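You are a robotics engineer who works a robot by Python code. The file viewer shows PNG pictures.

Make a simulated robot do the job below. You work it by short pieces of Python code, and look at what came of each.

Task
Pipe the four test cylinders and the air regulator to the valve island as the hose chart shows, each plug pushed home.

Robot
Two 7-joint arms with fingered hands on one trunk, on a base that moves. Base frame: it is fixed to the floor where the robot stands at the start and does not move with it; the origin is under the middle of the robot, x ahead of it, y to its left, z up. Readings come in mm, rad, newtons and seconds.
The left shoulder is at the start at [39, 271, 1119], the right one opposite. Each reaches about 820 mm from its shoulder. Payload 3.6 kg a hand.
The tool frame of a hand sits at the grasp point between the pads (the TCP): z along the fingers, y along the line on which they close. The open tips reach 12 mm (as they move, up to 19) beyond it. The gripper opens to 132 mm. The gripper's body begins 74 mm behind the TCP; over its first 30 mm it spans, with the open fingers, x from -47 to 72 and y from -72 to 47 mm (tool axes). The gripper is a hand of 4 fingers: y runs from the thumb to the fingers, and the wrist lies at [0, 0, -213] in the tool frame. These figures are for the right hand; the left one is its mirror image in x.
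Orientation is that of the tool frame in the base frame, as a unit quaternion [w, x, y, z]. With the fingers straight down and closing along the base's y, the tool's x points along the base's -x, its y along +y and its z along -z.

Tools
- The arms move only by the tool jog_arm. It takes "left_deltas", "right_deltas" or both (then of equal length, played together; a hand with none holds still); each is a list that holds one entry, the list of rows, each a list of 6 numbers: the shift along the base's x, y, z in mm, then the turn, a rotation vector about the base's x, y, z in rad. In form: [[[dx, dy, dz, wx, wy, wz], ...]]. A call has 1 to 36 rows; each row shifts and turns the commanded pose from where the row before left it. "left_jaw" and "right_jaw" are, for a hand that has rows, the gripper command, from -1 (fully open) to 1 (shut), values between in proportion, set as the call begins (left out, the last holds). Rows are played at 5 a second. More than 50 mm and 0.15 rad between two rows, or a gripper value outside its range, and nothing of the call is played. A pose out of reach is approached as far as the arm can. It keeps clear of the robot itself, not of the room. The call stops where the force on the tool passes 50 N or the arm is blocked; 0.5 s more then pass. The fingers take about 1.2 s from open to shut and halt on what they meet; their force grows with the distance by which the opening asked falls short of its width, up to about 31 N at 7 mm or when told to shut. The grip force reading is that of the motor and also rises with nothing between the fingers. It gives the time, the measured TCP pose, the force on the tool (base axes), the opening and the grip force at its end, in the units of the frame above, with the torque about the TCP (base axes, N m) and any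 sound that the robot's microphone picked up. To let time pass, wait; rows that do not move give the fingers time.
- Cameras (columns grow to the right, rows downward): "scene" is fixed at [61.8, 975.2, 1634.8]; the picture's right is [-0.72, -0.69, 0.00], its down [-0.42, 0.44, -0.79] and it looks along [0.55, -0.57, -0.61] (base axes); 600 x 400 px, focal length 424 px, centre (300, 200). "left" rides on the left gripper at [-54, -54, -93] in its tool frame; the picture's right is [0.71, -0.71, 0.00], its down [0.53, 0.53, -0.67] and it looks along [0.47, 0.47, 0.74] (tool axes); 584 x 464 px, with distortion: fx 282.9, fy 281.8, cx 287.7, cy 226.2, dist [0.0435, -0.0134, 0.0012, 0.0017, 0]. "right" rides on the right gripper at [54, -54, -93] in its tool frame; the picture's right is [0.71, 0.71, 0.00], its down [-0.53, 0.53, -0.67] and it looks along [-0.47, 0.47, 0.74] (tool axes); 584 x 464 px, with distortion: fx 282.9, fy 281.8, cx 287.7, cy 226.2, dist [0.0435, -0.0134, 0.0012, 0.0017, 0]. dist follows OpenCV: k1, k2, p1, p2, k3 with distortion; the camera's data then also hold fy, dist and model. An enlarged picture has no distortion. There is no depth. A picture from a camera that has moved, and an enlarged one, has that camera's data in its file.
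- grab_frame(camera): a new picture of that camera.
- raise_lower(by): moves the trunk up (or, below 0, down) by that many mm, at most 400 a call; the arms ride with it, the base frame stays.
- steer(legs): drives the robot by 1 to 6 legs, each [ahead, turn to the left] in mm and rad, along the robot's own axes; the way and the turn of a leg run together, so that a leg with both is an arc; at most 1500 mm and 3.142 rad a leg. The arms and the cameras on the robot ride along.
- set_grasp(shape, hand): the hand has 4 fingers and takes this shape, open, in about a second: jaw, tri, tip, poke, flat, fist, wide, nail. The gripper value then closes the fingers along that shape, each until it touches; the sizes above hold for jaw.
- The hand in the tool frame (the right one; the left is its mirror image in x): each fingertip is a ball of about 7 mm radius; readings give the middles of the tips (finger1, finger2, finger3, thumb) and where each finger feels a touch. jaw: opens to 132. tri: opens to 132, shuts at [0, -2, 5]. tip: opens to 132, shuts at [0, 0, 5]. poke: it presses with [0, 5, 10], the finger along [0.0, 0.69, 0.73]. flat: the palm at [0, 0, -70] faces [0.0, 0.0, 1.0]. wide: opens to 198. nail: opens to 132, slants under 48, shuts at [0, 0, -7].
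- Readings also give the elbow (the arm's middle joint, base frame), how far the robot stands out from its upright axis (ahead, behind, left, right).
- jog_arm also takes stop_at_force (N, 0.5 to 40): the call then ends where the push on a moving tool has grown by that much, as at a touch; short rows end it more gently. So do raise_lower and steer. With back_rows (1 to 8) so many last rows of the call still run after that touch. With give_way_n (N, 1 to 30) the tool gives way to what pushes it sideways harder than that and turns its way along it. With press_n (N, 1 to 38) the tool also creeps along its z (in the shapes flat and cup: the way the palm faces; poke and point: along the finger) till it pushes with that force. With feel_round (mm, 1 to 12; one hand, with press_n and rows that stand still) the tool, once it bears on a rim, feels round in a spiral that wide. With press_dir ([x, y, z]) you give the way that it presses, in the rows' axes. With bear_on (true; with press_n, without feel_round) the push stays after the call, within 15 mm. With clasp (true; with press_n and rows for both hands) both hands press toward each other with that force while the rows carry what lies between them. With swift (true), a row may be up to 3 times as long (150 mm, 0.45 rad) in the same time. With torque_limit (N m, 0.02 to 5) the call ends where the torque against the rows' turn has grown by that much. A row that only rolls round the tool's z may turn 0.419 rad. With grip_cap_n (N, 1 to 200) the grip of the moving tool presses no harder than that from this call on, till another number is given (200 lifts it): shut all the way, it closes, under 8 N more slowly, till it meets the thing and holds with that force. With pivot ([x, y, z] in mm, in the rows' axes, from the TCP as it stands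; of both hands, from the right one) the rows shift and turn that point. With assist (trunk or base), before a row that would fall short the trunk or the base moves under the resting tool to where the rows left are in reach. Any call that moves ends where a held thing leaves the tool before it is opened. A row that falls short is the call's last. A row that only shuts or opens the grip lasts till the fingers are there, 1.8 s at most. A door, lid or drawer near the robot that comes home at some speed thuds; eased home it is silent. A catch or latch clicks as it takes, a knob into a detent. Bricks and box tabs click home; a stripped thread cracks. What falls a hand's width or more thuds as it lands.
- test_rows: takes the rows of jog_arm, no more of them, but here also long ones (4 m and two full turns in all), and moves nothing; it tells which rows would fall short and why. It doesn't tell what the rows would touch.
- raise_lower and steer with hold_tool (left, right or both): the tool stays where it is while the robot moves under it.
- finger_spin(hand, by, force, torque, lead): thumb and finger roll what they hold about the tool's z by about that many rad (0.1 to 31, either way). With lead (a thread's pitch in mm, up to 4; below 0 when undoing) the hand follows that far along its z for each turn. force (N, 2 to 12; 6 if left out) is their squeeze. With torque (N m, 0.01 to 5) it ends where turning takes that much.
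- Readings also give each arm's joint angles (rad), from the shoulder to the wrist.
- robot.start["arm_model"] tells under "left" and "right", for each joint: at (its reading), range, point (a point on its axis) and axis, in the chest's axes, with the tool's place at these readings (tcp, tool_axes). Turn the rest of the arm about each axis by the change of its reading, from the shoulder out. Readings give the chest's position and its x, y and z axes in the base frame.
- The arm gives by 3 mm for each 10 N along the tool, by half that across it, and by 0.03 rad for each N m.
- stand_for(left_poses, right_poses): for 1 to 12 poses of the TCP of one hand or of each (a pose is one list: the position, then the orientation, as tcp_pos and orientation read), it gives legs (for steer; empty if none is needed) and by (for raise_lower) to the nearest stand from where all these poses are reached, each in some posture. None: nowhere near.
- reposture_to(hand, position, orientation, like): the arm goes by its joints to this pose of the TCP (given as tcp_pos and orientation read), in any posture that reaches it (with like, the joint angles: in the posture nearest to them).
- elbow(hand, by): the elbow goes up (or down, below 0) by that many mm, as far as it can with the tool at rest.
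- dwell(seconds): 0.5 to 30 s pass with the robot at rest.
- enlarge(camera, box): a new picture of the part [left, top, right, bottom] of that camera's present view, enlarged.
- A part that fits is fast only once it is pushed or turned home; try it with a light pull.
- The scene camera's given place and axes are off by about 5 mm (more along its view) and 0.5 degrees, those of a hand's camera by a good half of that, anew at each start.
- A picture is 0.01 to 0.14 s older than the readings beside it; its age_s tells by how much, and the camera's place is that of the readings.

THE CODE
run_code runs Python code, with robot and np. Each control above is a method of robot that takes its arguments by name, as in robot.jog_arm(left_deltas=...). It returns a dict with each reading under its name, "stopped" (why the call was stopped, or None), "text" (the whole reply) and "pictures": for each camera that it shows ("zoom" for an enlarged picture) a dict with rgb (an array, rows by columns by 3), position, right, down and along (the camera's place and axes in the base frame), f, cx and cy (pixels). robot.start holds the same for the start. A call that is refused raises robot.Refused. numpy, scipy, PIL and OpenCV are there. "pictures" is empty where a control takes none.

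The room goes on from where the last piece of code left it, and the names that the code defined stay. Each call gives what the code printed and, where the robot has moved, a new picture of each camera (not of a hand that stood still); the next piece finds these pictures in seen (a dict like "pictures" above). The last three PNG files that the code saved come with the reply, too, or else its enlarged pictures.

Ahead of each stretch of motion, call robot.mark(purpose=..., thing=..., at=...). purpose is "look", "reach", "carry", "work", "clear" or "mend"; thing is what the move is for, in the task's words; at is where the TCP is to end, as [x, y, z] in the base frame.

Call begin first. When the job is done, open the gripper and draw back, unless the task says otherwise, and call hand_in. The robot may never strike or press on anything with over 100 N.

Request:
begin()

```text
The code runs in /workdir/runs/start0.
time_s: 0.0
left_tcp_pos: [356.9, 443.3, 1263.1]
left_orientation: [-0.001, 0.0, 1.0, 0.001]
left_wrist_force: [0.1, 0.2, 0.1]
left_torque: [-0.01, 0.0, -0.03]
left_grip_width: 131.8
left_finger_force: 0.1
left_shape: jaw
left_fingertips: [[-72.7, 0.8, 5.0], [-0.1, 72.2, 5.0], [73.4, -0.3, 5.5], [-0.1, -73.6, 5.7]]
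left_joint angles: [2.918, 1.408, -2.396, 1.326, -0.864, 2.011, -1.316]
left_elbow: [106.6, 484.5, 1336.4]
right_tcp_pos: [352.4, 38.5, 1193.3]
right_orientation: [0.0, 0.0, 1.0, 0.0]
right_wrist_force: [-0.3, -0.7, 0.0]
right_torque: [0.0, 0.01, 0.0]
right_grip_width: 131.9
right_finger_force: 0.1
right_shape: jaw
right_fingertips: [[71.7, 0.1, 5.1], [0.1, 71.4, 5.3], [-72.1, 0.2, 5.1], [-0.3, -73.0, 4.6]]
right_joint angles: [2.159, 0.368, -0.948, 1.218, 2.0, -2.011, -0.056]
right_elbow: [310.9, -213.2, 1277.5]
trunk travel left (down, up): [-359.0, 317.0]
robot x, y, heading: [-2.4, -0.4, -0.0]
stands out: [439.0, 250.0, 561.0, 343.0]
chest position: [12.3, 0.2, 1081.9]
chest axes: [[0.9983, -0.0001, -0.0585], [0.0001, 1.0, -0.0001], [0.0585, 0.0001, 0.9983]]
at 0 s; pictures: scene, right, left
```

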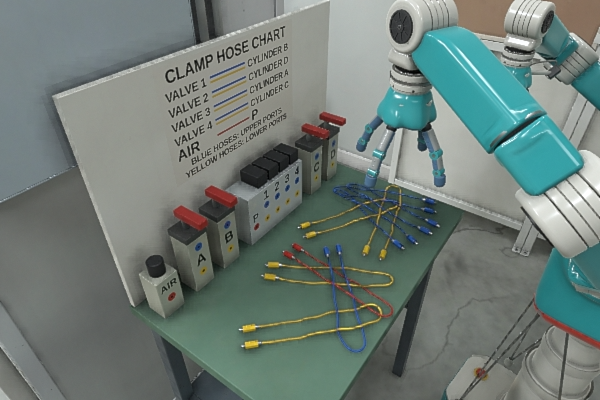

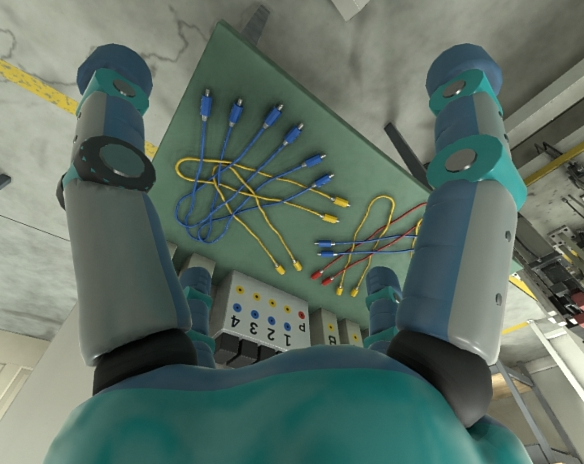

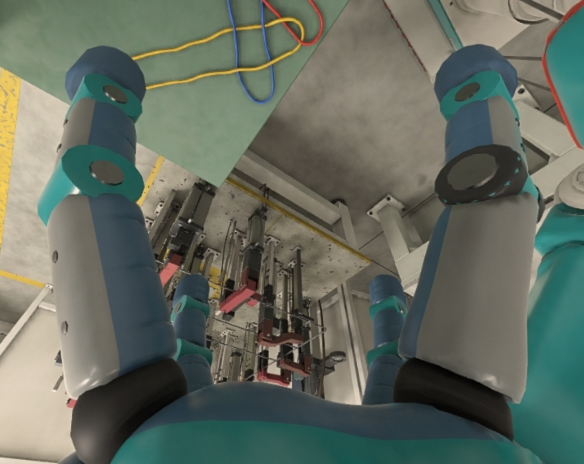

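```python
import numpy as np, cv2, json
from PIL import Image
print(robot.start.keys())
print(json.dumps(robot.start['arm_model'],default=lambda x:np.asarray(x).tolist()))
for k,p in robot.start['pictures'].items():
    print(k,{a:(b if a!='rgb' else b.shape) for a,b in p.items()})
for b in ([140,10,350,190],[130,170,280,330],[220,110,360,250]):
    r=robot.enlarge(camera='scene',box=b)
    print(r['text'])
```

```text
dict_keys(['stopped', 'text', 'time_s', 'left_tcp_pos', 'left_orientation', 'left_wrist_force', 'left_torque', 'left_grip_width', 'left_finger_force', 'left_shape', 'left_fingertips', 'left_joint angles', 'left_elbow', 'right_tcp_pos', 'right_orientation', 'right_wrist_force', 'right_torque', 'right_grip_width', 'right_finger_force', 'right_shape', 'right_fingertips', 'right_joint angles', 'right_elbow', 'trunk travel left (down, up)', 'robot x, y, heading', 'stands out', 'chest position', 'chest axes', 'pictures', 'arm_model'])
{"left": {"at": [2.91906, 1.40796, -2.39669, 1.32645, -0.86324, 2.01097, -1.3158], "range": [[-1.15192, 2.96706], [-0.40143, 2.56563], [-2.56563, 2.56563], [0.03491, 2.51327], [-2.86234, 2.86234], [-2.00713, 2.00713], [-3.00197, 3.00197]], "point": [[19.1, 214.5, 1.5], [23.5, 270.8, 39.4], [32.7, 338.8, 103.1], [78.9, 485.2, 261.1], [153.9, 487.7, 322.0], [320.2, 443.0, 415.4], [323.4, 443.0, 360.5]], "axis": [[0.0002, -0.9553, -0.2956], [-0.9755, -0.0652, 0.2101], [-0.098, -0.7261, -0.6805], [0.5166, 0.5474, -0.6584], [-0.8491, 0.228, -0.4766], [0.2516, 0.9677, 0.0147], [-0.0585, 0.0, 0.9983]], "slides": [false, false, false, false, false, false, false], "tcp": [332.6, 443.0, 202.8], "tool_axes": [[-0.9983, -0.0001, -0.0585], [-0.0001, 1.0, 0.0], [0.0585, 0.0, -0.9983]]}, "right": {"at": [2.15967, 0.36826, -0.94719, 1.21807, 2.0005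, -2.01079, -0.05533], "range": [[-1.15192, 2.96706], [-0.40143, 2.56563], [-2.56563, 2.56563], [0.03491, 2.51327], [-2.86234, 2.86234], [-2.00713, 2.00713], [-3.00197, 3.00197]], "point": [[19.1, -214.6, 1.4], [35.8, -273.4, 31.3], [113.4, -264.2, 82.8], [286.4, -215.7, 210.4], [314.2, -139.1, 262.4], [319.1, 37.8, 346.3], [322.3, 37.9, 291.4]], "axis": [[-0.0002, -0.9554, 0.2955], [0.5561, -0.2457, -0.794], [0.8292, 0.0986, 0.5502], [-0.4846, -0.3638, 0.7955], [0.025, 0.9033, 0.4283], [0.9968, -0.0552, 0.0583], [0.0584, 0.0001, -0.9983]], "slides": [false, false, false, false, false, false, false], "tcp": [331.5, 37.9, 133.7], "tool_axes": [[-0.9983, 0.0, -0.0584], [0.0, 1.0, 0.0001], [0.0584, 0.0001, -0.9983]]}}
scene {'position': array([  61.8,  975.2, 1634.8]), 'right': array([-0.7205, -0.6934,  0.    ]), 'down': array([-0.4234,  0.4399, -0.7919]), 'along': array([ 0.5492, -0.5706, -0.6106]), 'f': 424.1, 'cx': 300.0, 'cy': 200.0, 'age_s': 0.062, 'rgb': (400, 600, 3)}
right {'position': array([ 298.3,  -16.5, 1286.7]), 'right': array([-7.055e-01,  7.088e-01,  4.000e-04]), 'down': array([0.5284, 0.5255, 0.6669]), 'along': array([ 0.4724,  0.4707, -0.7452]), 'f': 282.9, 'cx': 287.7, 'cy': 226.2, 'fy': 281.8, 'dist': array([ 0.0435, -0.0134,  0.0012,  0.0017,  0.    ]), 'model': 'radial', 'age_s': 0.046, 'rgb': (464, 584, 3)}
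left {'position': array([ 411.4,  389. , 1355.2]), 'right': array([-7.069e-01, -7.074e-01, -2.000e-04]), 'down': array([-0.5264,  0.5258,  0.6683]), 'along': array([-0.4726,  0.4724, -0.7439]), 'f': 282.9, 'cx': 287.7, 'cy': 226.2, 'fy': 281.8, 'dist': array([ 0.0435, -0.0134,  0.0012,  0.0017,  0.    ]), 'model': 'radial', 'age_s': 0.042, 'rgb': (464, 584, 3)}
2.22 times; it has an f, cx and cy of its own
2.50 times; it has an f, cx and cy of its own
2.86 times; it has an f, cx and cy of its own
at 0 s; pictures: 002_zoom.png, 003_zoom.png, 004_zoom.png
```

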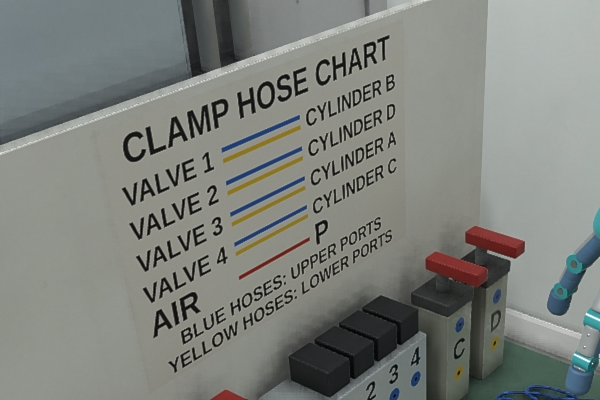

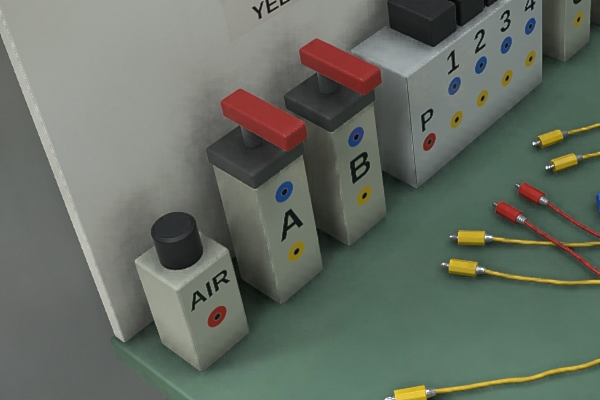

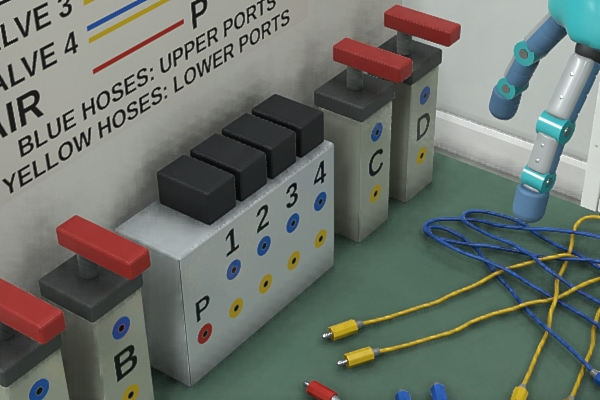

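```python
Z={}
for n,c,b in (('a','scene',[280,165,450,280]),('b','scene',[225,230,410,360]),('c','right',[160,70,360,290])):
    r=robot.enlarge(camera=c,box=b)
    print(r['text']); Z[n]=r['pictures']['zoom']
    print({a:(b if a!='rgb' else b.shape) for a,b in Z[n].items()})
```

```text
3.48 times; it has an f, cx and cy of its own
{'position': array([  61.8,  975.2, 1634.8]), 'right': array([-0.7205, -0.6934,  0.    ]), 'down': array([-0.4234,  0.4399, -0.7919]), 'along': array([ 0.5492, -0.5706, -0.6106]), 'f': 1475.1, 'cx': 73.9, 'cy': 121.7, 'age_s': 0.062, 'rgb': (400, 600, 3)}
3.08 times; it has an f, cx and cy of its own
{'position': array([  61.8,  975.2, 1634.8]), 'right': array([-0.7205, -0.6934,  0.    ]), 'down': array([-0.4234,  0.4399, -0.7919]), 'along': array([ 0.5492, -0.5706, -0.6106]), 'f': 1304.9, 'cx': 246.2, 'cy': -92.3, 'age_s': 0.062, 'rgb': (400, 600, 3)}
2.11 times; it has an f, cx and cy of its own
{'position': array([ 298.3,  -16.5, 1286.7]), 'right': array([-7.055e-01,  7.088e-01,  4.000e-04]), 'down': array([0.5284, 0.5255, 0.6669]), 'along': array([ 0.4724,  0.4707, -0.7452]), 'f': 596.6, 'cx': 349.8, 'cy': 327.3, 'age_s': 0.046, 'rgb': (462, 584, 3)}
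at 0 s; pictures: 005_zoom.png, 006_zoom.png, 007_zoom.png
```

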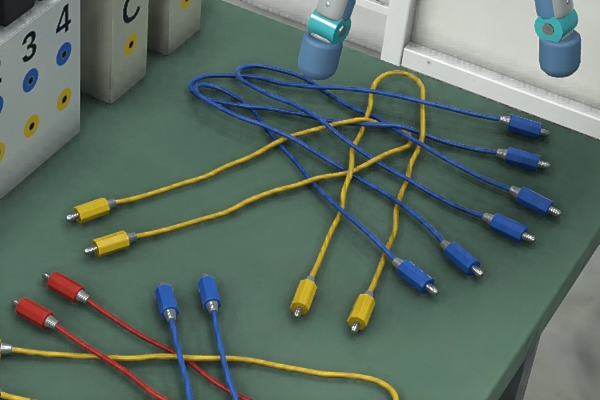

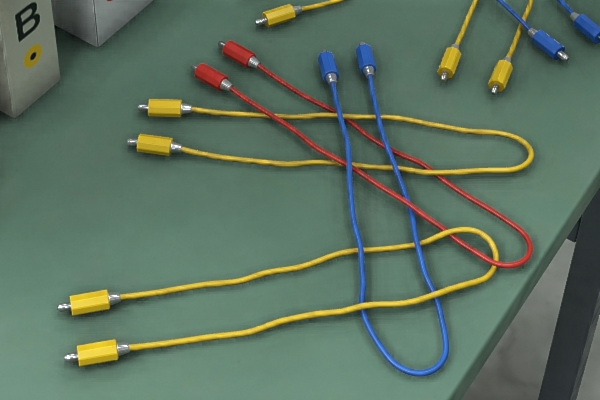

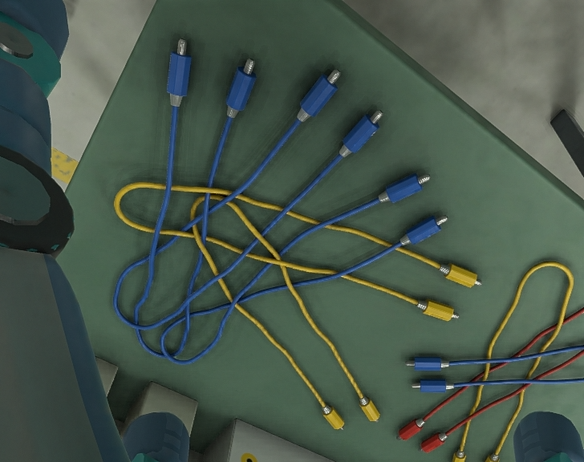

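```python
def ray(p,u,v):
    if 'dist' in p and p.get('dist') is not None:
        K=np.array([[p['f'],0,p['cx']],[0,p.get('fy',p['f']),p['cy']],[0,0,1]])
        xy=cv2.undistortPoints(np.array([[[u,v]]],float),K,np.array(p['dist'],float))[0,0]
    else:
        xy=[(u-p['cx'])/p['f'],(v-p['cy'])/p.get('fy',p['f'])]
    d=np.array(p['right'])*xy[0]+np.array(p['down'])*xy[1]+np.array(p['along'])
    return np.array(p['position'],float),d/np.linalg.norm(d)
def onplane(p,u,v,axis,val):
    o,d=ray(p,u,v); return o+d*(val-o[axis])/d[axis]
def tri(*obs):
    A=np.zeros((3,3));b=np.zeros(3);R=[]
    for p,u,v in obs:
        o,d=ray(p,u,v);M=np.eye(3)-np.outer(d,d);A+=M;b+=M@o;R.append((o,M))
    X=np.linalg.solve(A,b)
    return X,[round(float(np.linalg.norm(M@(X-o))),1) for o,M in R]
def proj(p,X):
    X=np.atleast_2d(np.array(X,float))-p['position']
    c=np.stack([X@p['right'],X@p['down'],X@p['along']],1)
    K=np.array([[p['f'],0,p['cx']],[0,p.get('fy',p['f']),p['cy']],[0,0,1]])
    d=np.array(p['dist'],float) if p.get('dist') is not None else np.zeros(5)
    return cv2.projectPoints(c,np.zeros(3),np.zeros(3),K,d)[0][:,0]
def zoom(n,c,b):
    r=robot.enlarge(camera=c,box=b); Z[n]=r['pictures']['zoom']; return Z[n]
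zoom('v_r','right',[210,260,330,360]); zoom('v_s','scene',[225,155,325,245]); zoom('h_r','right',[295,185,435,305]);
```

```text
at 0 s; pictures: 008_zoom.png, 009_zoom.png, 010_zoom.png
```

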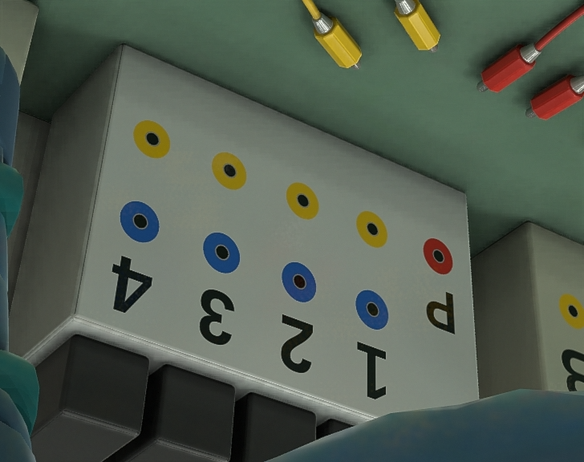

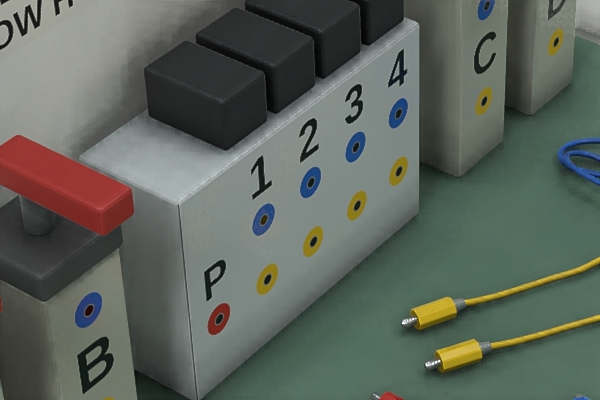

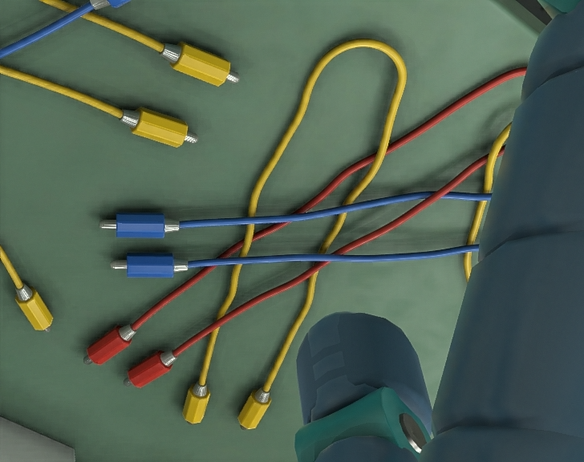

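```python
np.set_printoptions(precision=1,suppress=True,linewidth=160)
pr={'4l':(152,139),'3l':(229.5,170.5),'2l':(302.5,200.5),'1l':(371.5,229),'P':(438,256.5),'4u':(140,221.5),'3u':(221.5,252.5),'2u':(299,282),'1u':(372,309.5)}
ps={'4l':(398.5,171),'3l':(357,205),'2l':(313,241),'1l':(267,278.5),'P':(219,319),'4u':(398,113),'3u':(355.5,147),'2u':(310.5,182),'1u':(263.5,219.5)}
for k in pr: print(k,*tri((Z['v_r'],*pr[k]),(Z['v_s'],*ps[k])))
print('corner',*tri((Z['v_r'],123,44),(Z['v_s'],419,213)))
print('corner',*tri((Z['v_r'],466,193),(Z['v_s'],197,399)))
print('corner top',*tri((Z['v_r'],76,318),(Z['v_s'],419,23)))
# plugs
print(*tri((Z['h_r'],140,226),(Z['b'],365,58)))
print(*tri((Z['h_r'],150,267),(Z['b'],328,65)))
print(*tri((Z['h_r'],203,66),(Z['a'],361,312)))
print(*tri((Z['h_r'],160,128),(Z['a'],303,296)))
print(*tri((Z['c'],179,75),(Z['a'],524,127)))
print(*tri((Z['c'],424,231),(Z['a'],414,276)))
zoom('cyl1','scene',[150,215,240,315]); zoom('cyl2','scene',[280,110,370,200]); zoom('cyl3','right',[290,285,400,360]);
```

```text
4l [744.1 279.5 909.9] [2.4, 2.4]
3l [738.1 323.  909.6] [2.3, 2.3]
2l [732.5 366.8 909.1] [2.4, 2.4]
1l [726.9 410.4 908.7] [2.4, 2.4]
P [720.7 454.4 908.4] [2.7, 2.7]
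4u [744.  279.4 955.1] [2.0, 2.0]
3u [738.2 322.9 954.5] [2.2, 2.2]
2u [732.5 366.7 954.3] [2.2, 2.2]
1u [726.6 410.4 953.8] [2.3, 2.3]
corner [747.7 257.  861.8] [3.2, 3.2]
corner [718.6 477.3 860.4] [2.1, 2.1]
corner top [ 747.   256.9 1009.7] [1.4, 1.4]
[540.8 336.5 867.6] [3.1, 3.1]
[557.4 364.9 868.4] [3.3, 3.3]
[448.3 274.9 866.7] [4.1, 4.1]
[488.4 290.7 866.6] [3.6, 3.6]
[475.3   1.5 871.3] [4.9, 4.9]
[441.5 215.8 866.6] [4.0, 4.0]
at 0 s; pictures: 011_zoom.png, 012_zoom.png, 013_zoom.png
```

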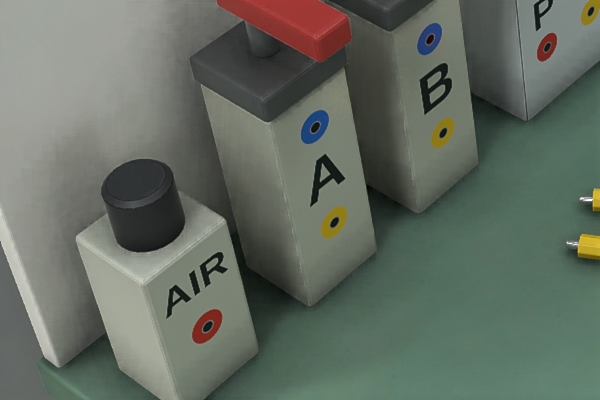

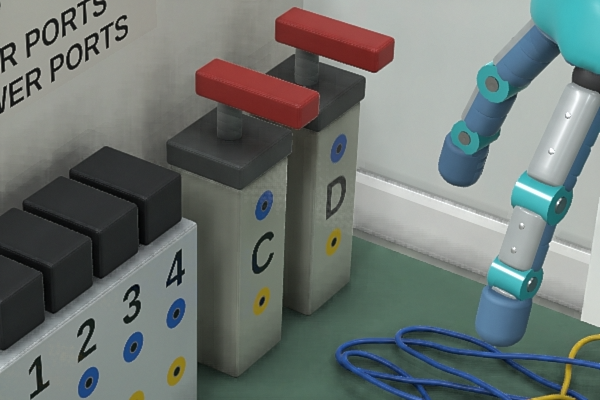

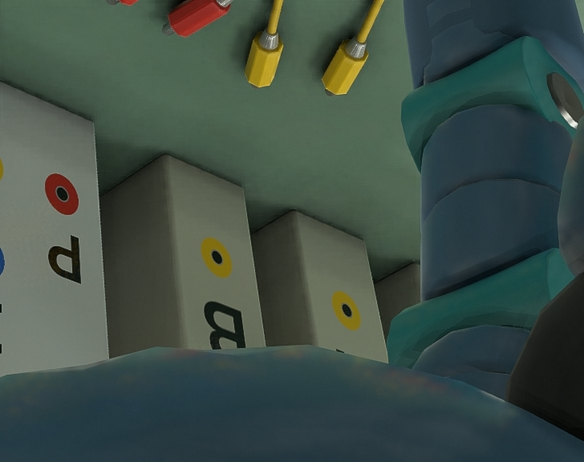

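```python
print('Bl',*tri((Z['cyl3'],217,257),(Z['cyl1'],442.5,133)))
print('Al',*tri((Z['cyl3'],346.5,310.5),(Z['cyl1'],334,222)))
th=np.arctan2(23.4,174.9); nA=np.array([np.cos(th),np.sin(th),0]); nB=np.array([-np.sin(th),np.cos(th),0])
P0=np.array([732.5,366.8,860.])
def toB(X): X=np.array(X)-P0; return np.array([X@nA,X@nB,X[2]])
def onface(p,u,v,a=0):
    o,d=ray(p,u,v); t=(a-(o-P0)@nA)/(d@nA); return o+t*d
for k,(z,u,v) in {'AIR':('cyl1',207,327),'Au':('cyl1',315,127),'Al':('cyl1',334,222),'Bu':('cyl1',429.5,39.5),'Bl':('cyl1',442.5,133),'P':('cyl1',547,47),'Cu':('cyl2',264,205),'Cl':('cyl2',261.5,302),'Du':('cyl2',338,148),'Dl':('cyl2',333.5,242),'4u':('cyl2',176,313),'4l':('cyl2',176.5,371)}.items():
    X=onface(Z[z],u,v); print(k,X,toB(X))
for n,(z,u,v) in {'AIRc':('cyl1',258,352),'Ac1':('cyl1',308,305),'Ac2':('cyl1',376,253),'Bc1':('cyl1',417,213),'Bc2':('cyl1',477,163),'V':('cyl1',526,120),'Cc1':('cyl2',238,377),'Cc2':('cyl2',280,340),'Dc1':('cyl2',309,315),'Dc2':('cyl2',349,282)}.items():
    X=onplane(Z[z],u,v,2,860); print(n,X,toB(X))
def ortho(p,z,x0,x1,y0,y1,s=1.0):
    xs=np.arange(x1,x0,-s);ys=np.arange(y1,y0,-s)
    X,Y=np.meshgrid(xs,ys,indexing='ij')
    P=np.stack([X.ravel(),Y.ravel(),np.full(X.size,z)],1)
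    uv=proj(p,P).reshape(X.shape+(2,)).astype(np.float32)
    im=cv2.remap(p['rgb'],uv[...,0],uv[...,1],cv2.INTER_CUBIC)
    return im
def grid(im,x1,y1,s,step=50):
    im=im.copy()
    for x in np.arange(np.ceil((x1-im.shape[0]*s)/step)*step,x1,step):
        r=int((x1-x)/s); cv2.line(im,(0,r),(8,r),(255,255,255),1); cv2.putText(im,str(int(x)),(10,r+4),0,0.35,(255,255,255),1)
        for y in np.arange(np.ceil((y1-im.shape[1]*s)/step)*step,y1,step):
            c=int((y1-y)/s); cv2.circle(im,(c,r),1,(255,255,255),-1)
    for y in np.arange(np.ceil((y1-im.shape[1]*s)/step)*step,y1,step):
        c=int((y1-y)/s); cv2.putText(im,str(int(y)),(c-10,10),0,0.35,(255,255,255),1)
    return im
S0=robot.start['pictures']
zs=zoom('all','scene',[200,160,470,370])
Image.fromarray(grid(ortho(zs,865,250,850,-120,850,0.9),850,850,0.9)).save('o1.png')
zr=zoom('allr','right',[150,20,440,320])
Image.fromarray(grid(ortho(zr,865,250,850,-120,850,0.9),850,850,0.9)).save('o2.png')
```

```text
Bl [707.7 551.4 907.4] [2.6, 2.6]
Al [695.6 641.1 907. ] [2.7, 2.7]
AIR [683.4 733.6 901.2] [  0.  370.1  41.2]
Au [696.  640.  978.7] [  0.  275.6 118.7]
Al [695.9 640.1 902.5] [  0.  275.7  42.5]
Bu [708.  550.2 979.4] [  0.  185.  119.4]
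Bl [708.  550.1 903.2] [ -0.  185.   43.2]
P [721.  453.  904.2] [ 0.  87.  44.2]
Cu [757.2 181.9 983.3] [  -0.  -186.6  123.3]
Cl [757.3 181.5 906.1] [   0.  -186.9   46.1]
Du [769.1  93.4 984.3] [  -0.  -275.9  124.3]
Dl [769.2  92.4 907.6] [   0.  -276.8   47.6]
4u [744.4 277.7 951.7] [ -0.  -89.9  91.7]
4l [744.4 277.5 905.9] [ -0.  -90.1  45.9]
AIRc [681.9 709.9 860. ] [ -4.7 346.8   0. ]
Ac1 [689.9 670.1 860. ] [ -2.  306.3   0. ]
Ac2 [693.7 618.  860. ] [ -5.1 254.2   0. ]
Bc1 [701.9 580.5 860. ] [ -2.  215.9   0. ]
Bc2 [708.7 527.  860. ] [ -2.3 161.9   0. ]
V [716.2 479.3 860. ] [ -1.3 113.6   0. ]
Cc1 [752.4 209.3 860. ] [  -1.2 -158.7    0. ]
Cc2 [760.4 157.1 860. ] [  -0.1 -211.6    0. ]
Dc1 [765.8 119.9 860. ] [   0.3 -249.1    0. ]
Dc2 [772.4  67.8 860. ] [  -0.1 -301.6    0. ]
at 0 s; pictures: o1.png, o2.png
```

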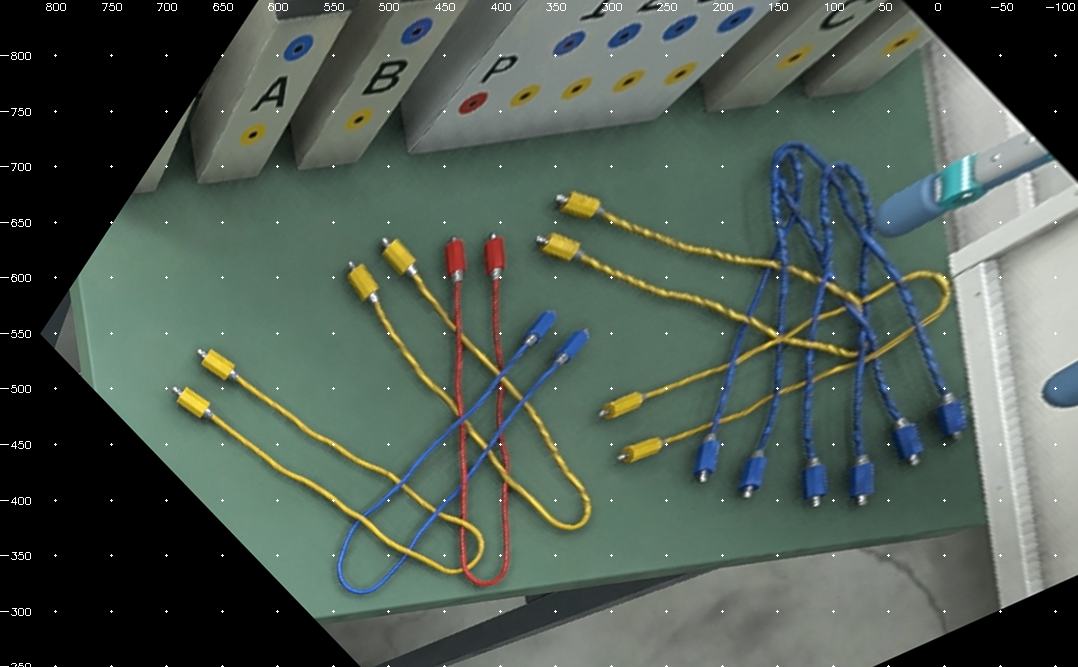

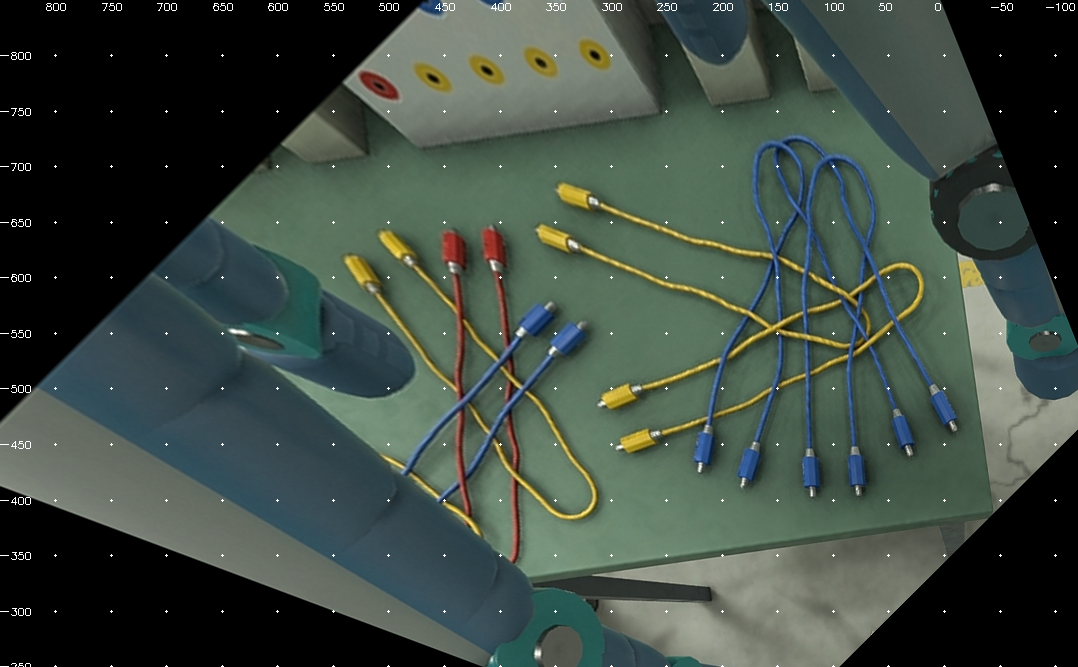

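```python
zoom('hand','scene',[335,40,475,200]); zoom('plug1','scene',[230,310,290,360]); zoom('plug2','right',[190,80,260,135]);
```

```text
at 0 s; pictures: 016_zoom.png, 017_zoom.png, 018_zoom.png
```

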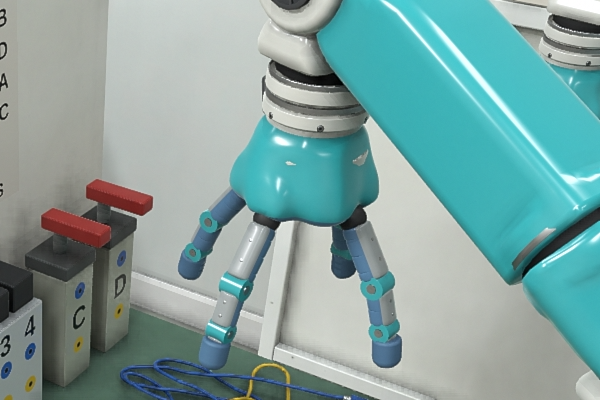

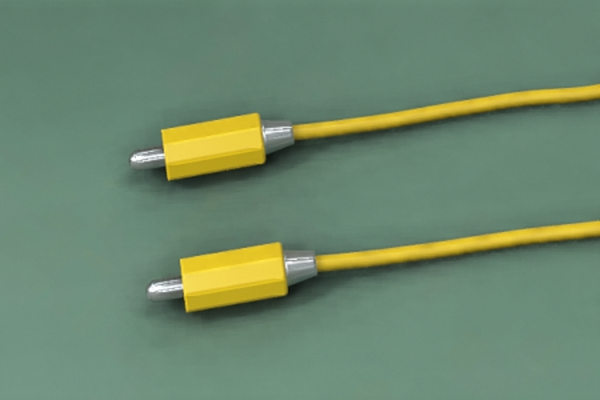

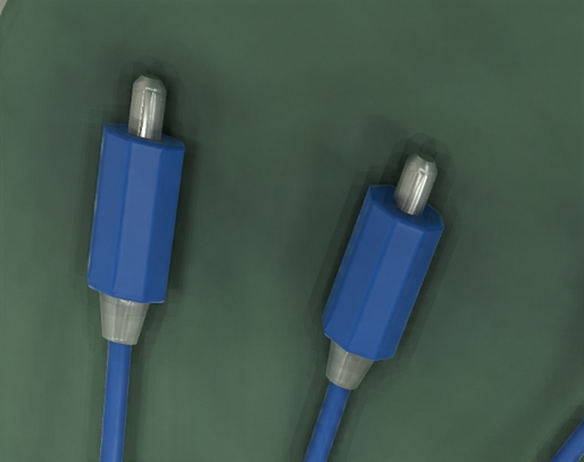

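```python
p=Z['plug2']; zc=867.5
def d(p,a,b,z=zc): return np.linalg.norm(onplane(p,*a,2,z)-onplane(p,*b,2,z))
print('width',d(p,(95,205),(175,222)),d(p,(344,255),(420,292)))
print('len',d(p,(103,125),(89,283)),d(p,(184,143),(164,302)),d(p,(371,186),(322,330)))
print('nip',d(p,(149,76),(144,135)),d(p,(131,105),(164,109)),'collar',d(p,(126,293),(120,343)),d(p,(100,297),(147,303)),'hose',d(p,(105,400),(127,402)))
p=Z['plug1']
print('len',d(p,(163,155),(264,139)),d(p,(182,286),(286,270)),'nip',d(p,(130,160),(165,155)),d(p,(146,291),(184,286)),'collar',d(p,(264,137),(293,131)))
from scipy.spatial.transform import Rotation as Rot
def q2R(q): return Rot.from_quat([q[1],q[2],q[3],q[0]]).as_matrix()
def R2q(R):
    q=Rot.from_matrix(R).as_quat(); return [float(q[3]),float(q[0]),float(q[1]),float(q[2])]
# finger joints of left hand in its tool frame from scene picture
T=np.array(robot.start['left_tcp_pos']);Rl=q2R(robot.start['left_orientation'])
h=Z['hand']
for t in robot.start['left_fingertips']: print(t,proj(h,T+Rl@np.array(t)))
def on_tool_plane(p,u,v,ax):
    o,dd=ray(p,u,v); o=Rl.T@(o-T); dd=Rl.T@dd; return o+dd*(-o[ax]/dd[ax])
print('finger2 (plane x=0)',[on_tool_plane(h,u,v,0) for u,v in ((214,353),(222,331),(235,286),(266,219))])
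print('finger3 (plane y=0)',[on_tool_plane(h,u,v,1) for u,v in ((387,352),(383,331),(379,286),(352,218))])
print('finger1 (plane y=0)',[on_tool_plane(h,u,v,1) for u,v in ((191,266),(193,252),(210,221),(240,195))])
print('tipwidth',np.linalg.norm(on_tool_plane(h,200,353,0)-on_tool_plane(h,228,353,0)), 28/h['f']*np.linalg.norm(T+Rl@np.array([0,72,5])-h['position']))
```

```text
width 13.479951952748385 14.011531278619406
len 27.320078599085726 27.893983278921972 27.27071581775148
nip 9.632042867865538 5.418284242044926 collar 9.258083361070435 8.11946807857785 hose 3.921134774247994
len 26.857231319370882 26.689862109336094 nip 9.24197852690971 9.68363034456136 collar 7.821484325220567
[-72.7, 0.8, 5.0] [[186.4 268.9]]
[-0.1, 72.2, 5.0] [[209.4 353. ]]
[73.4, -0.3, 5.5] [[375.9 352.5]]
[-0.1, -73.6, 5.7] [[335.1 267.3]]
finger2 (plane x=0) [array([ 0. , 67.2,  7.5]), array([ 0. , 61.2, -6.1]), array([  0. ,  53.1, -34.8]), array([  0. ,  28.5, -70.6])]
finger3 (plane y=0) [array([80.3,  0. ,  1.7]), array([ 74.7,   0. , -11.2]), array([ 65.9,   0. , -39.3]), array([ 40.3,   0. , -75.1])]
finger1 (plane y=0) [array([-69.8,   0. ,   1.9]), array([-69.3,   0. ,  -9.3]), array([-58.3,   0. , -37. ]), array([-37.9,   0. , -62.9])]
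tipwidth 35.59347918430185 17.525880872929058
at 0 s; pictures: none, as the robot has not moved
```

```python
zoom('x1','right',[170,150,260,250]); zoom('x2','left',[205,0,335,110]); zoom('x3','scene',[325,175,415,235]);
```

```text
at 0 s; pictures: 019_zoom.png, 020_zoom.png, 021_zoom.png
```

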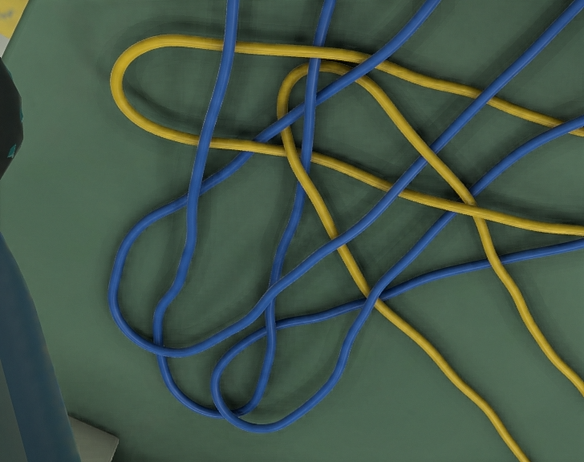

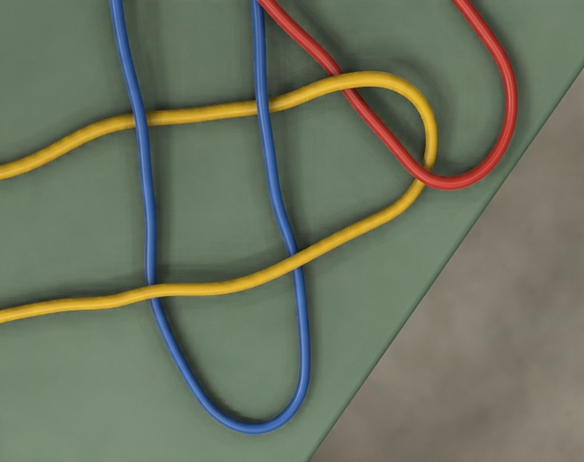

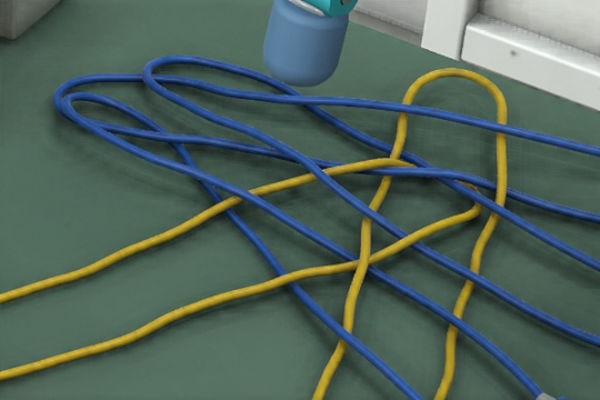

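```python
zoom('base','scene',[340,220,600,400]); zoom('lf','left',[130,60,520,400])
def toolR(hand,psi,phi,sig):
    z=np.array([np.cos(psi)*np.sin(phi),np.sin(psi)*np.sin(phi),-np.cos(phi)]); w=np.array([-np.sin(psi),np.cos(psi),0.]); c=sig*w; zc=np.cross(z,c)
    if hand=='right': x=(c+zc)/2**.5; y=(zc-c)/2**.5
    else: x=(zc-c)/2**.5; y=(-c-zc)/2**.5
    return np.stack([x,y,z],1)
AM=robot.start['arm_model']
def fk(hand,q,chest=None,pts=False):
    m=AM[hand]; R=np.eye(3); t=np.zeros(3); P=[];A=[]
    for i in range(7):
        p=np.array(m['point'][i]); a=np.array(m['axis'][i]); a=a/np.linalg.norm(a)
        P.append(R@p+t);A.append(R@a)
        Ri=Rot.from_rotvec(a*(q[i]-m['at'][i])).as_matrix()
        t=t+R@(p-Ri@p); R=R@Ri
    T=R@np.array(m['tcp'])+t; Rt=R@np.array(m['tool_axes']).T
    if chest is not None:
        c,Rc=chest; T=Rc@T+c; Rt=Rc@Rt; P=[Rc@p+c for p in P]; A=[Rc@a for a in A]
    return (T,Rt,np.array(P),np.array(A)) if pts else (T,Rt)
def chest_of(r): return np.array(r['chest position']),np.array(r['chest axes']).T
ch=chest_of(robot.start)
for h_ in ('left','right'):
    T,Rt,P,A=fk(h_,robot.start[h_+'_joint angles'],ch,True); print(T,Rt.round(3).tolist(),P)
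ports_b={'AIR':(370,45),'Al':(276,45),'Au':(276,121),'Bl':(185,45),'Bu':(185,121),'P':(88,45),'1l':(44,45),'1u':(44,91),'2l':(0,45),'2u':(0,91),'3l':(-44,45),'3u':(-44,91),'4l':(-88,45),'4u':(-88,91),'Cl':(-186,45),'Cu':(-186,121),'Dl':(-276,45),'Du':(-276,121)}
def fromB(a,b,z): return P0+a*nA+b*nB+np.array([0,0,z])
phi=np.radians(45)
for hand,ks in (('left',['AIR','Bl','P','2l']),('right',['P','2l','4u','Du'])):
  for sig in (1,-1):
    poses=[list(fromB(-15,*ports_b[k]))+R2q(toolR(hand,th,phi,sig)) for k in ks]
    print(hand,sig,robot.stand_for(**{hand+'_poses':[[float(v) for v in p] for p in poses]})['text'])
```

```text
[ 356.4  443.4 1264.7] [[-1.0, -0.0, -0.0], [-0.0, 1.0, 0.0], [0.0, 0.0, -1.0]] [[  31.5  214.7 1082.3]
 [  38.1  271.  1119.8]
 [  51.1  339.  1182.9]
 [ 106.6  485.4 1337.8]
 [ 185.   488.  1394.2]
 [ 356.5  443.3 1477.7]
 [ 356.5  443.3 1422.7]]
[ 351.3   38.  1195.5] [[-1.0, 0.0, -0.0], [0.0, 1.0, -0.001], [0.0, -0.001, -1.0]] [[  31.4 -214.4 1082.2]
 [  49.8 -273.2 1111.1]
 [ 130.4 -264.  1157.9]
 [ 310.6 -215.5 1275. ]
 [ 341.5 -138.8 1325.2]
 [ 351.5   38.1 1408.5]
 [ 351.4   38.2 1353.5]]
left 1 legs: [[0.0, 0.785], [212.1, 0.0], [0.0, -0.785]]
by: 0.0
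left -1 legs: [[0.0, 0.785], [212.1, 0.0], [0.0, -0.785]]
by: 0.0
right 1 legs: [[0.0, 1.03], [437.3, 0.0], [0.0, -1.03]]
by: 0.0
right -1 legs: [[0.0, 1.03], [437.3, 0.0], [0.0, -1.03]]
by: 0.0
at 0 s; pictures: scene, 022_zoom.png, 023_zoom.png
```

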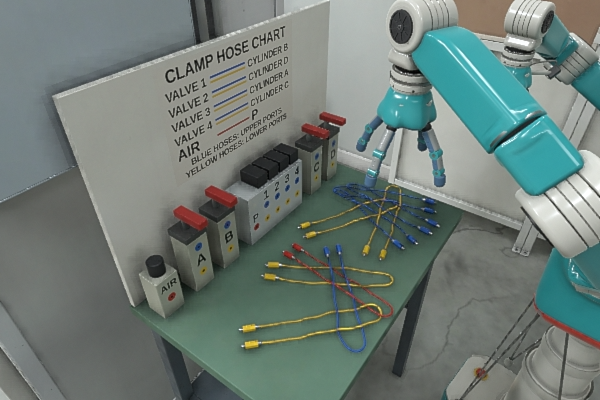

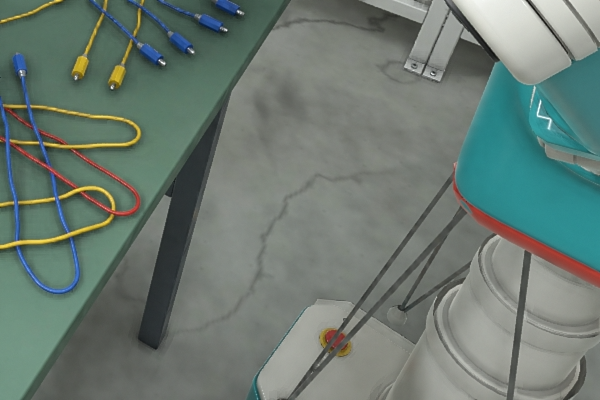

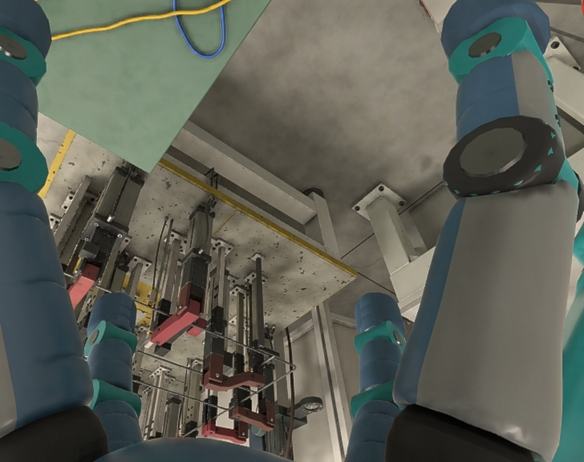

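```python
lf=Z['lf']
for n,uv in (('plate',(375,205)),('wheel',(315,195)),('beam',(190,125)),('line',(160,160)),('line2',(355,275)),('thing',(430,10))): print(n,onplane(lf,*uv,2,0))
for uv in ((152,172),(270,0),(40,115)): X=onplane(lf,*uv,2,860); print('bench',X,toB(X))
b_=Z['base']
print('leg',onplane(b_,150,347,2,0),toB(onplane(b_,150,347,2,0)))
for z in (150,250,300): print('base',z,onplane(b_,255,375,2,z),onplane(b_,315,303,2,z))
for z in (800,860,900,950): print('plate',z,onplane(b_,455,185,2,z),onplane(b_,497,65,2,z),onplane(b_,480,225,2,z))
for uv in ((215,22),(435,190)): X=onplane(S0['right'],*uv,2,860); print('bench',X,toB(X))
print(toB([0,0,0]))
```

```text
plate [-772.8  744.3    0. ]
wheel [-539.   899.1    0. ]
beam [  61.  1028.3    0. ]
line [  47.7 1234.1    0. ]
line2 [-1108.5  1078.      0. ]
thing [-217.8  195.7    0. ]
bench [274.2 723.6 860. ] [-406.9  414.5    0. ]
bench [318.  440.8 860. ] [-401.   128.3    0. ]
bench [437.3 755.7 860. ] [-241.   424.6    0. ]
leg [423.2  22.8   0. ] [-352.2 -300.  -860. ]
base 150 [238.8  32.3 150. ] [ 228.5 -158.8  150. ]
base 250 [226.9  95.8 250. ] [217.2 -82.4 250. ]
base 300 [220.9 127.6 300. ] [211.6 -44.2 300. ]
plate 800 [110.9  94.7 800. ] [ 143.9 -135.   800. ] [ 72.  130.3 800. ]
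plate 860 [107.4 158.  860. ] [138.  -55.2 860. ] [ 71.2 191.  860. ]
plate 900 [105.  200.1 900. ] [134.1  -2.  900. ] [ 70.7 231.5 900. ]
plate 950 [102.1 252.9 950. ] [129.1  64.5 950. ] [ 70.1 282.1 950. ]
bench [394.3 -45.6 860. ] [-389.9 -364.     0. ]
bench [320.3 378.4 860. ] [-407.    66.2    0. ]
[-774.7 -266.4 -860. ]
at 0 s; pictures: none, as the robot has not moved
```

```python
def ik(hand,T,Rt,chest,q0,iters=60,elb=None):
    rng=np.array(AM[hand]['range']); q=np.array(q0,float)
    for it in range(iters):
        t,R,P,A=fk(hand,q,chest,True)
        e=np.r_[(T-t)/200,Rot.from_matrix(Rt@R.T).as_rotvec()]
        if np.linalg.norm(e)<2e-3: return q,True
        J=np.vstack([np.cross(A,t-P).T/200,A.T])
        n=np.linalg.norm(e); e=e*min(1,0.6/n)
        W=np.ones(7)
        for _ in range(3):
            Jw=J*W; dq=W*(Jw.T@np.linalg.solve(Jw@Jw.T+0.003*np.eye(6),e))
            bad=((q+dq<rng[:,0]+0.02)&(dq<0))|((q+dq>rng[:,1]-0.02)&(dq>0))
            if not (bad&(W>0)).any(): break
            W[bad]=0
        q=np.clip(q+dq,rng[:,0]+0.02,rng[:,1]-0.02)
    return q,False
def chest_at(a,b,dz=0):
    Rz=Rot.from_rotvec([0,0,th]).as_matrix(); o=fromB(a,b,0); o[2]=0
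    return o+Rz@(ch[0]-np.array([-2.4,-0.4,0]))+np.array([0,0,dz]),Rz@ch[1]
plugs={'Y1a':(523,655,58),'Y1b':(489,677,58),'Y2a':(626,493,33),'Y2b':(604,524,33),'Ra':(627,405,0),'Rb':(622,441,0),'B1a':(545,336,-42),'B1b':(562,364,-42),'Y3a':(673,333,68),'Y3b':(636,350,68),'Y4a':(493,293,107),'Y4b':(452,278,105),'b1':(449,216,172),'b2':(433,176,167),'b3':(428,120,181),'b4':(430,80,181),'b5':(463,38,197),'b6':(483,1,203)}
def wrist(X,psi,phi): return np.array(X)-218*toolR('left',psi,phi,1)[:,2]
def swivel_info(hand,W,zt,chest):
    T,Rt,P,A=fk(hand,robot.start[hand+'_joint angles'],chest,True); S=P[1]
    D=np.linalg.norm(W-S)
    if D>600: return D,None
    l1,l2=313,290; x=(l1**2-l2**2+D*D)/(2*D); r=np.sqrt(l1**2-x*x); n=(W-S)/D
    up=np.array([0,0,1.])-n*n[2]; up/=np.linalg.norm(up); out=np.cross(up,n)*(1 if hand=='left' else -1)
    res=[]
    for s in (0,45,90,120):
        E=S+n*x+r*(np.cos(np.radians(s))*up+np.sin(np.radians(s))*out); f=(W-E)/l2
        res.append(int(np.degrees(np.arccos(np.clip(f@zt,-1,1)))))
    return D,res
for (a,b,dz) in ((-690,20,0),(-690,20,120)):
    c=chest_at(a,b,dz); print(a,b,dz)
    for k,(x,y,ps_) in plugs.items():
        W=wrist([x,y,867],np.radians(ps_),phi); zt=toolR('left',np.radians(ps_),phi,1)[:,2]
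        print(k,[(h_[0],int(swivel_info(h_,W,zt,c)[0]),swivel_info(h_,W,zt,c)[1]) for h_ in ('left','right')])
    for k in ('AIR','Au','Bl','P','2l','4l','4u','Cl','Du'):
        W=wrist(fromB(-20,*ports_b[k]),th,phi); zt=toolR('left',th,phi,1)[:,2]
        print(k,[(h_[0],int(swivel_info(h_,W,zt,c)[0]),swivel_info(h_,W,zt,c)[1]) for h_ in ('left','right')])
```

```text
-690 20 0
Y1a [('l', 405, [39, 73, 101, 111]), ('r', 587, [22, 28, 38, 44])]
Y1b [('l', 371, [38, 73, 102, 112]), ('r', 589, [23, 29, 39, 44])]
Y2a [('l', 484, [35, 62, 84, 92]), ('r', 531, [11, 32, 51, 61])]
Y2b [('l', 454, [32, 62, 86, 94]), ('r', 539, [15, 35, 53, 61])]
Ra [('l', 464, [16, 42, 64, 74]), ('r', 512, [33, 58, 77, 85])]
Rb [('l', 448, [15, 41, 63, 74]), ('r', 535, [37, 58, 76, 83])]
B1a [('l', 413, [22, 16, 42, 59]), ('r', 511, [64, 87, 110, 119])]
B1b [('l', 422, [22, 12, 40, 58]), ('r', 544, [69, 87, 106, 113])]
Y3a [('l', 687, None), ('r', 514, [35, 22, 39, 55])]
Y3b [('l', 648, None), ('r', 486, [31, 14, 37, 55])]
Y4a [('l', 653, None), ('r', 429, [53, 35, 52, 73])]
Y4b [('l', 631, None), ('r', 381, [49, 26, 48, 71])]
b1 [('l', 674, None), ('r', 503, [86, 86, 102, 118])]
b2 [('l', 690, None), ('r', 471, [80, 81, 99, 117])]
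b3 [('l', 701, None), ('r', 466, [82, 87, 109, 127])]
b4 [('l', 729, None), ('r', 461, [81, 89, 111, 130])]
b5 [('l', 748, None), ('r', 487, [86, 97, 121, 139])]
b6 [('l', 773, None), ('r', 500, [87, 101, 124, 141])]
AIR [('l', 485, [6, 21, 46, 60]), ('r', 778, None)]
Au [('l', 475, [7, 32, 59, 73]), ('r', 703, None)]
Bl [('l', 490, [9, 35, 58, 69]), ('r', 639, None)]
P [('l', 520, [18, 41, 61, 70]), ('r', 577, [37, 49, 61, 66])]
2l [('l', 560, [29, 45, 61, 67]), ('r', 530, [23, 45, 64, 72])]
4l [('l', 611, None), ('r', 494, [14, 40, 63, 73])]
4u [('l', 608, None), ('r', 492, [16, 42, 66, 78])]
Cl [('l', 676, None), ('r', 471, [5, 33, 58, 70])]
Du [('l', 740, None), ('r', 464, [6, 30, 58, 73])]
-690 20 120
Y1a [('l', 450, [40, 68, 90, 95]), ('r', 617, None)]
Y1b [('l', 419, [40, 70, 91, 97]), ('r', 619, None)]
Y2a [('l', 522, [34, 56, 72, 77]), ('r', 564, [9, 25, 38, 44])]
Y2b [('l', 494, [33, 57, 75, 80]), ('r', 571, [13, 27, 39, 44])]
Ra [('l', 503, [20, 38, 53, 59]), ('r', 546, [32, 51, 65, 70])]
Rb [('l', 488, [21, 38, 52, 58]), ('r', 568, [36, 51, 63, 67])]
B1a [('l', 457, [28, 18, 30, 43]), ('r', 545, [61, 79, 97, 103])]
B1b [('l', 464, [28, 13, 28, 42]), ('r', 576, [67, 80, 92, 96])]
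Y3a [('l', 714, None), ('r', 548, [33, 20, 30, 43])]
Y3b [('l', 676, None), ('r', 521, [30, 11, 27, 42])]
Y4a [('l', 682, None), ('r', 469, [49, 31, 46, 65])]
Y4b [('l', 661, None), ('r', 426, [46, 22, 40, 62])]
b1 [('l', 701, None), ('r', 537, [81, 82, 96, 110])]
b2 [('l', 717, None), ('r', 507, [74, 75, 93, 109])]
b3 [('l', 728, None), ('r', 503, [75, 81, 101, 118])]
b4 [('l', 754, None), ('r', 499, [74, 82, 103, 121])]
b5 [('l', 773, None), ('r', 523, [79, 90, 111, 126])]
b6 [('l', 797, None), ('r', 534, [81, 93, 114, 127])]
AIR [('l', 514, [10, 15, 34, 45]), ('r', 795, None)]
Au [('l', 486, [5, 27, 49, 60]), ('r', 709, None)]
Bl [('l', 519, [10, 30, 47, 54]), ('r', 660, None)]
P [('l', 547, [16, 35, 50, 55]), ('r', 600, None)]
2l [('l', 586, [27, 38, 47, 50]), ('r', 555, [20, 38, 52, 58])]
4l [('l', 634, None), ('r', 521, [14, 35, 52, 59])]
4u [('l', 622, None), ('r', 507, [13, 37, 56, 65])]
Cl [('l', 697, None), ('r', 498, [12, 30, 47, 56])]
Du [('l', 747, None), ('r', 473, [6, 25, 48, 61])]
at 0 s; pictures: none, as the robot has not moved
```

```python
zoom('lf2','left',[230,130,440,400]); zoom('rf2','right',[480,100,584,400])
Image.fromarray(grid(ortho(S0['left'],0,-1500,600,-200,2000,3.0),600,2000,3.0,250)).save('o3.png')
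Image.fromarray(Z['lf2']['rgb']).save('o4.png');Image.fromarray(Z['rf2']['rgb']).save('o5.png')
```

```text
at 0 s; pictures: o3.png, o4.png, o5.png
```

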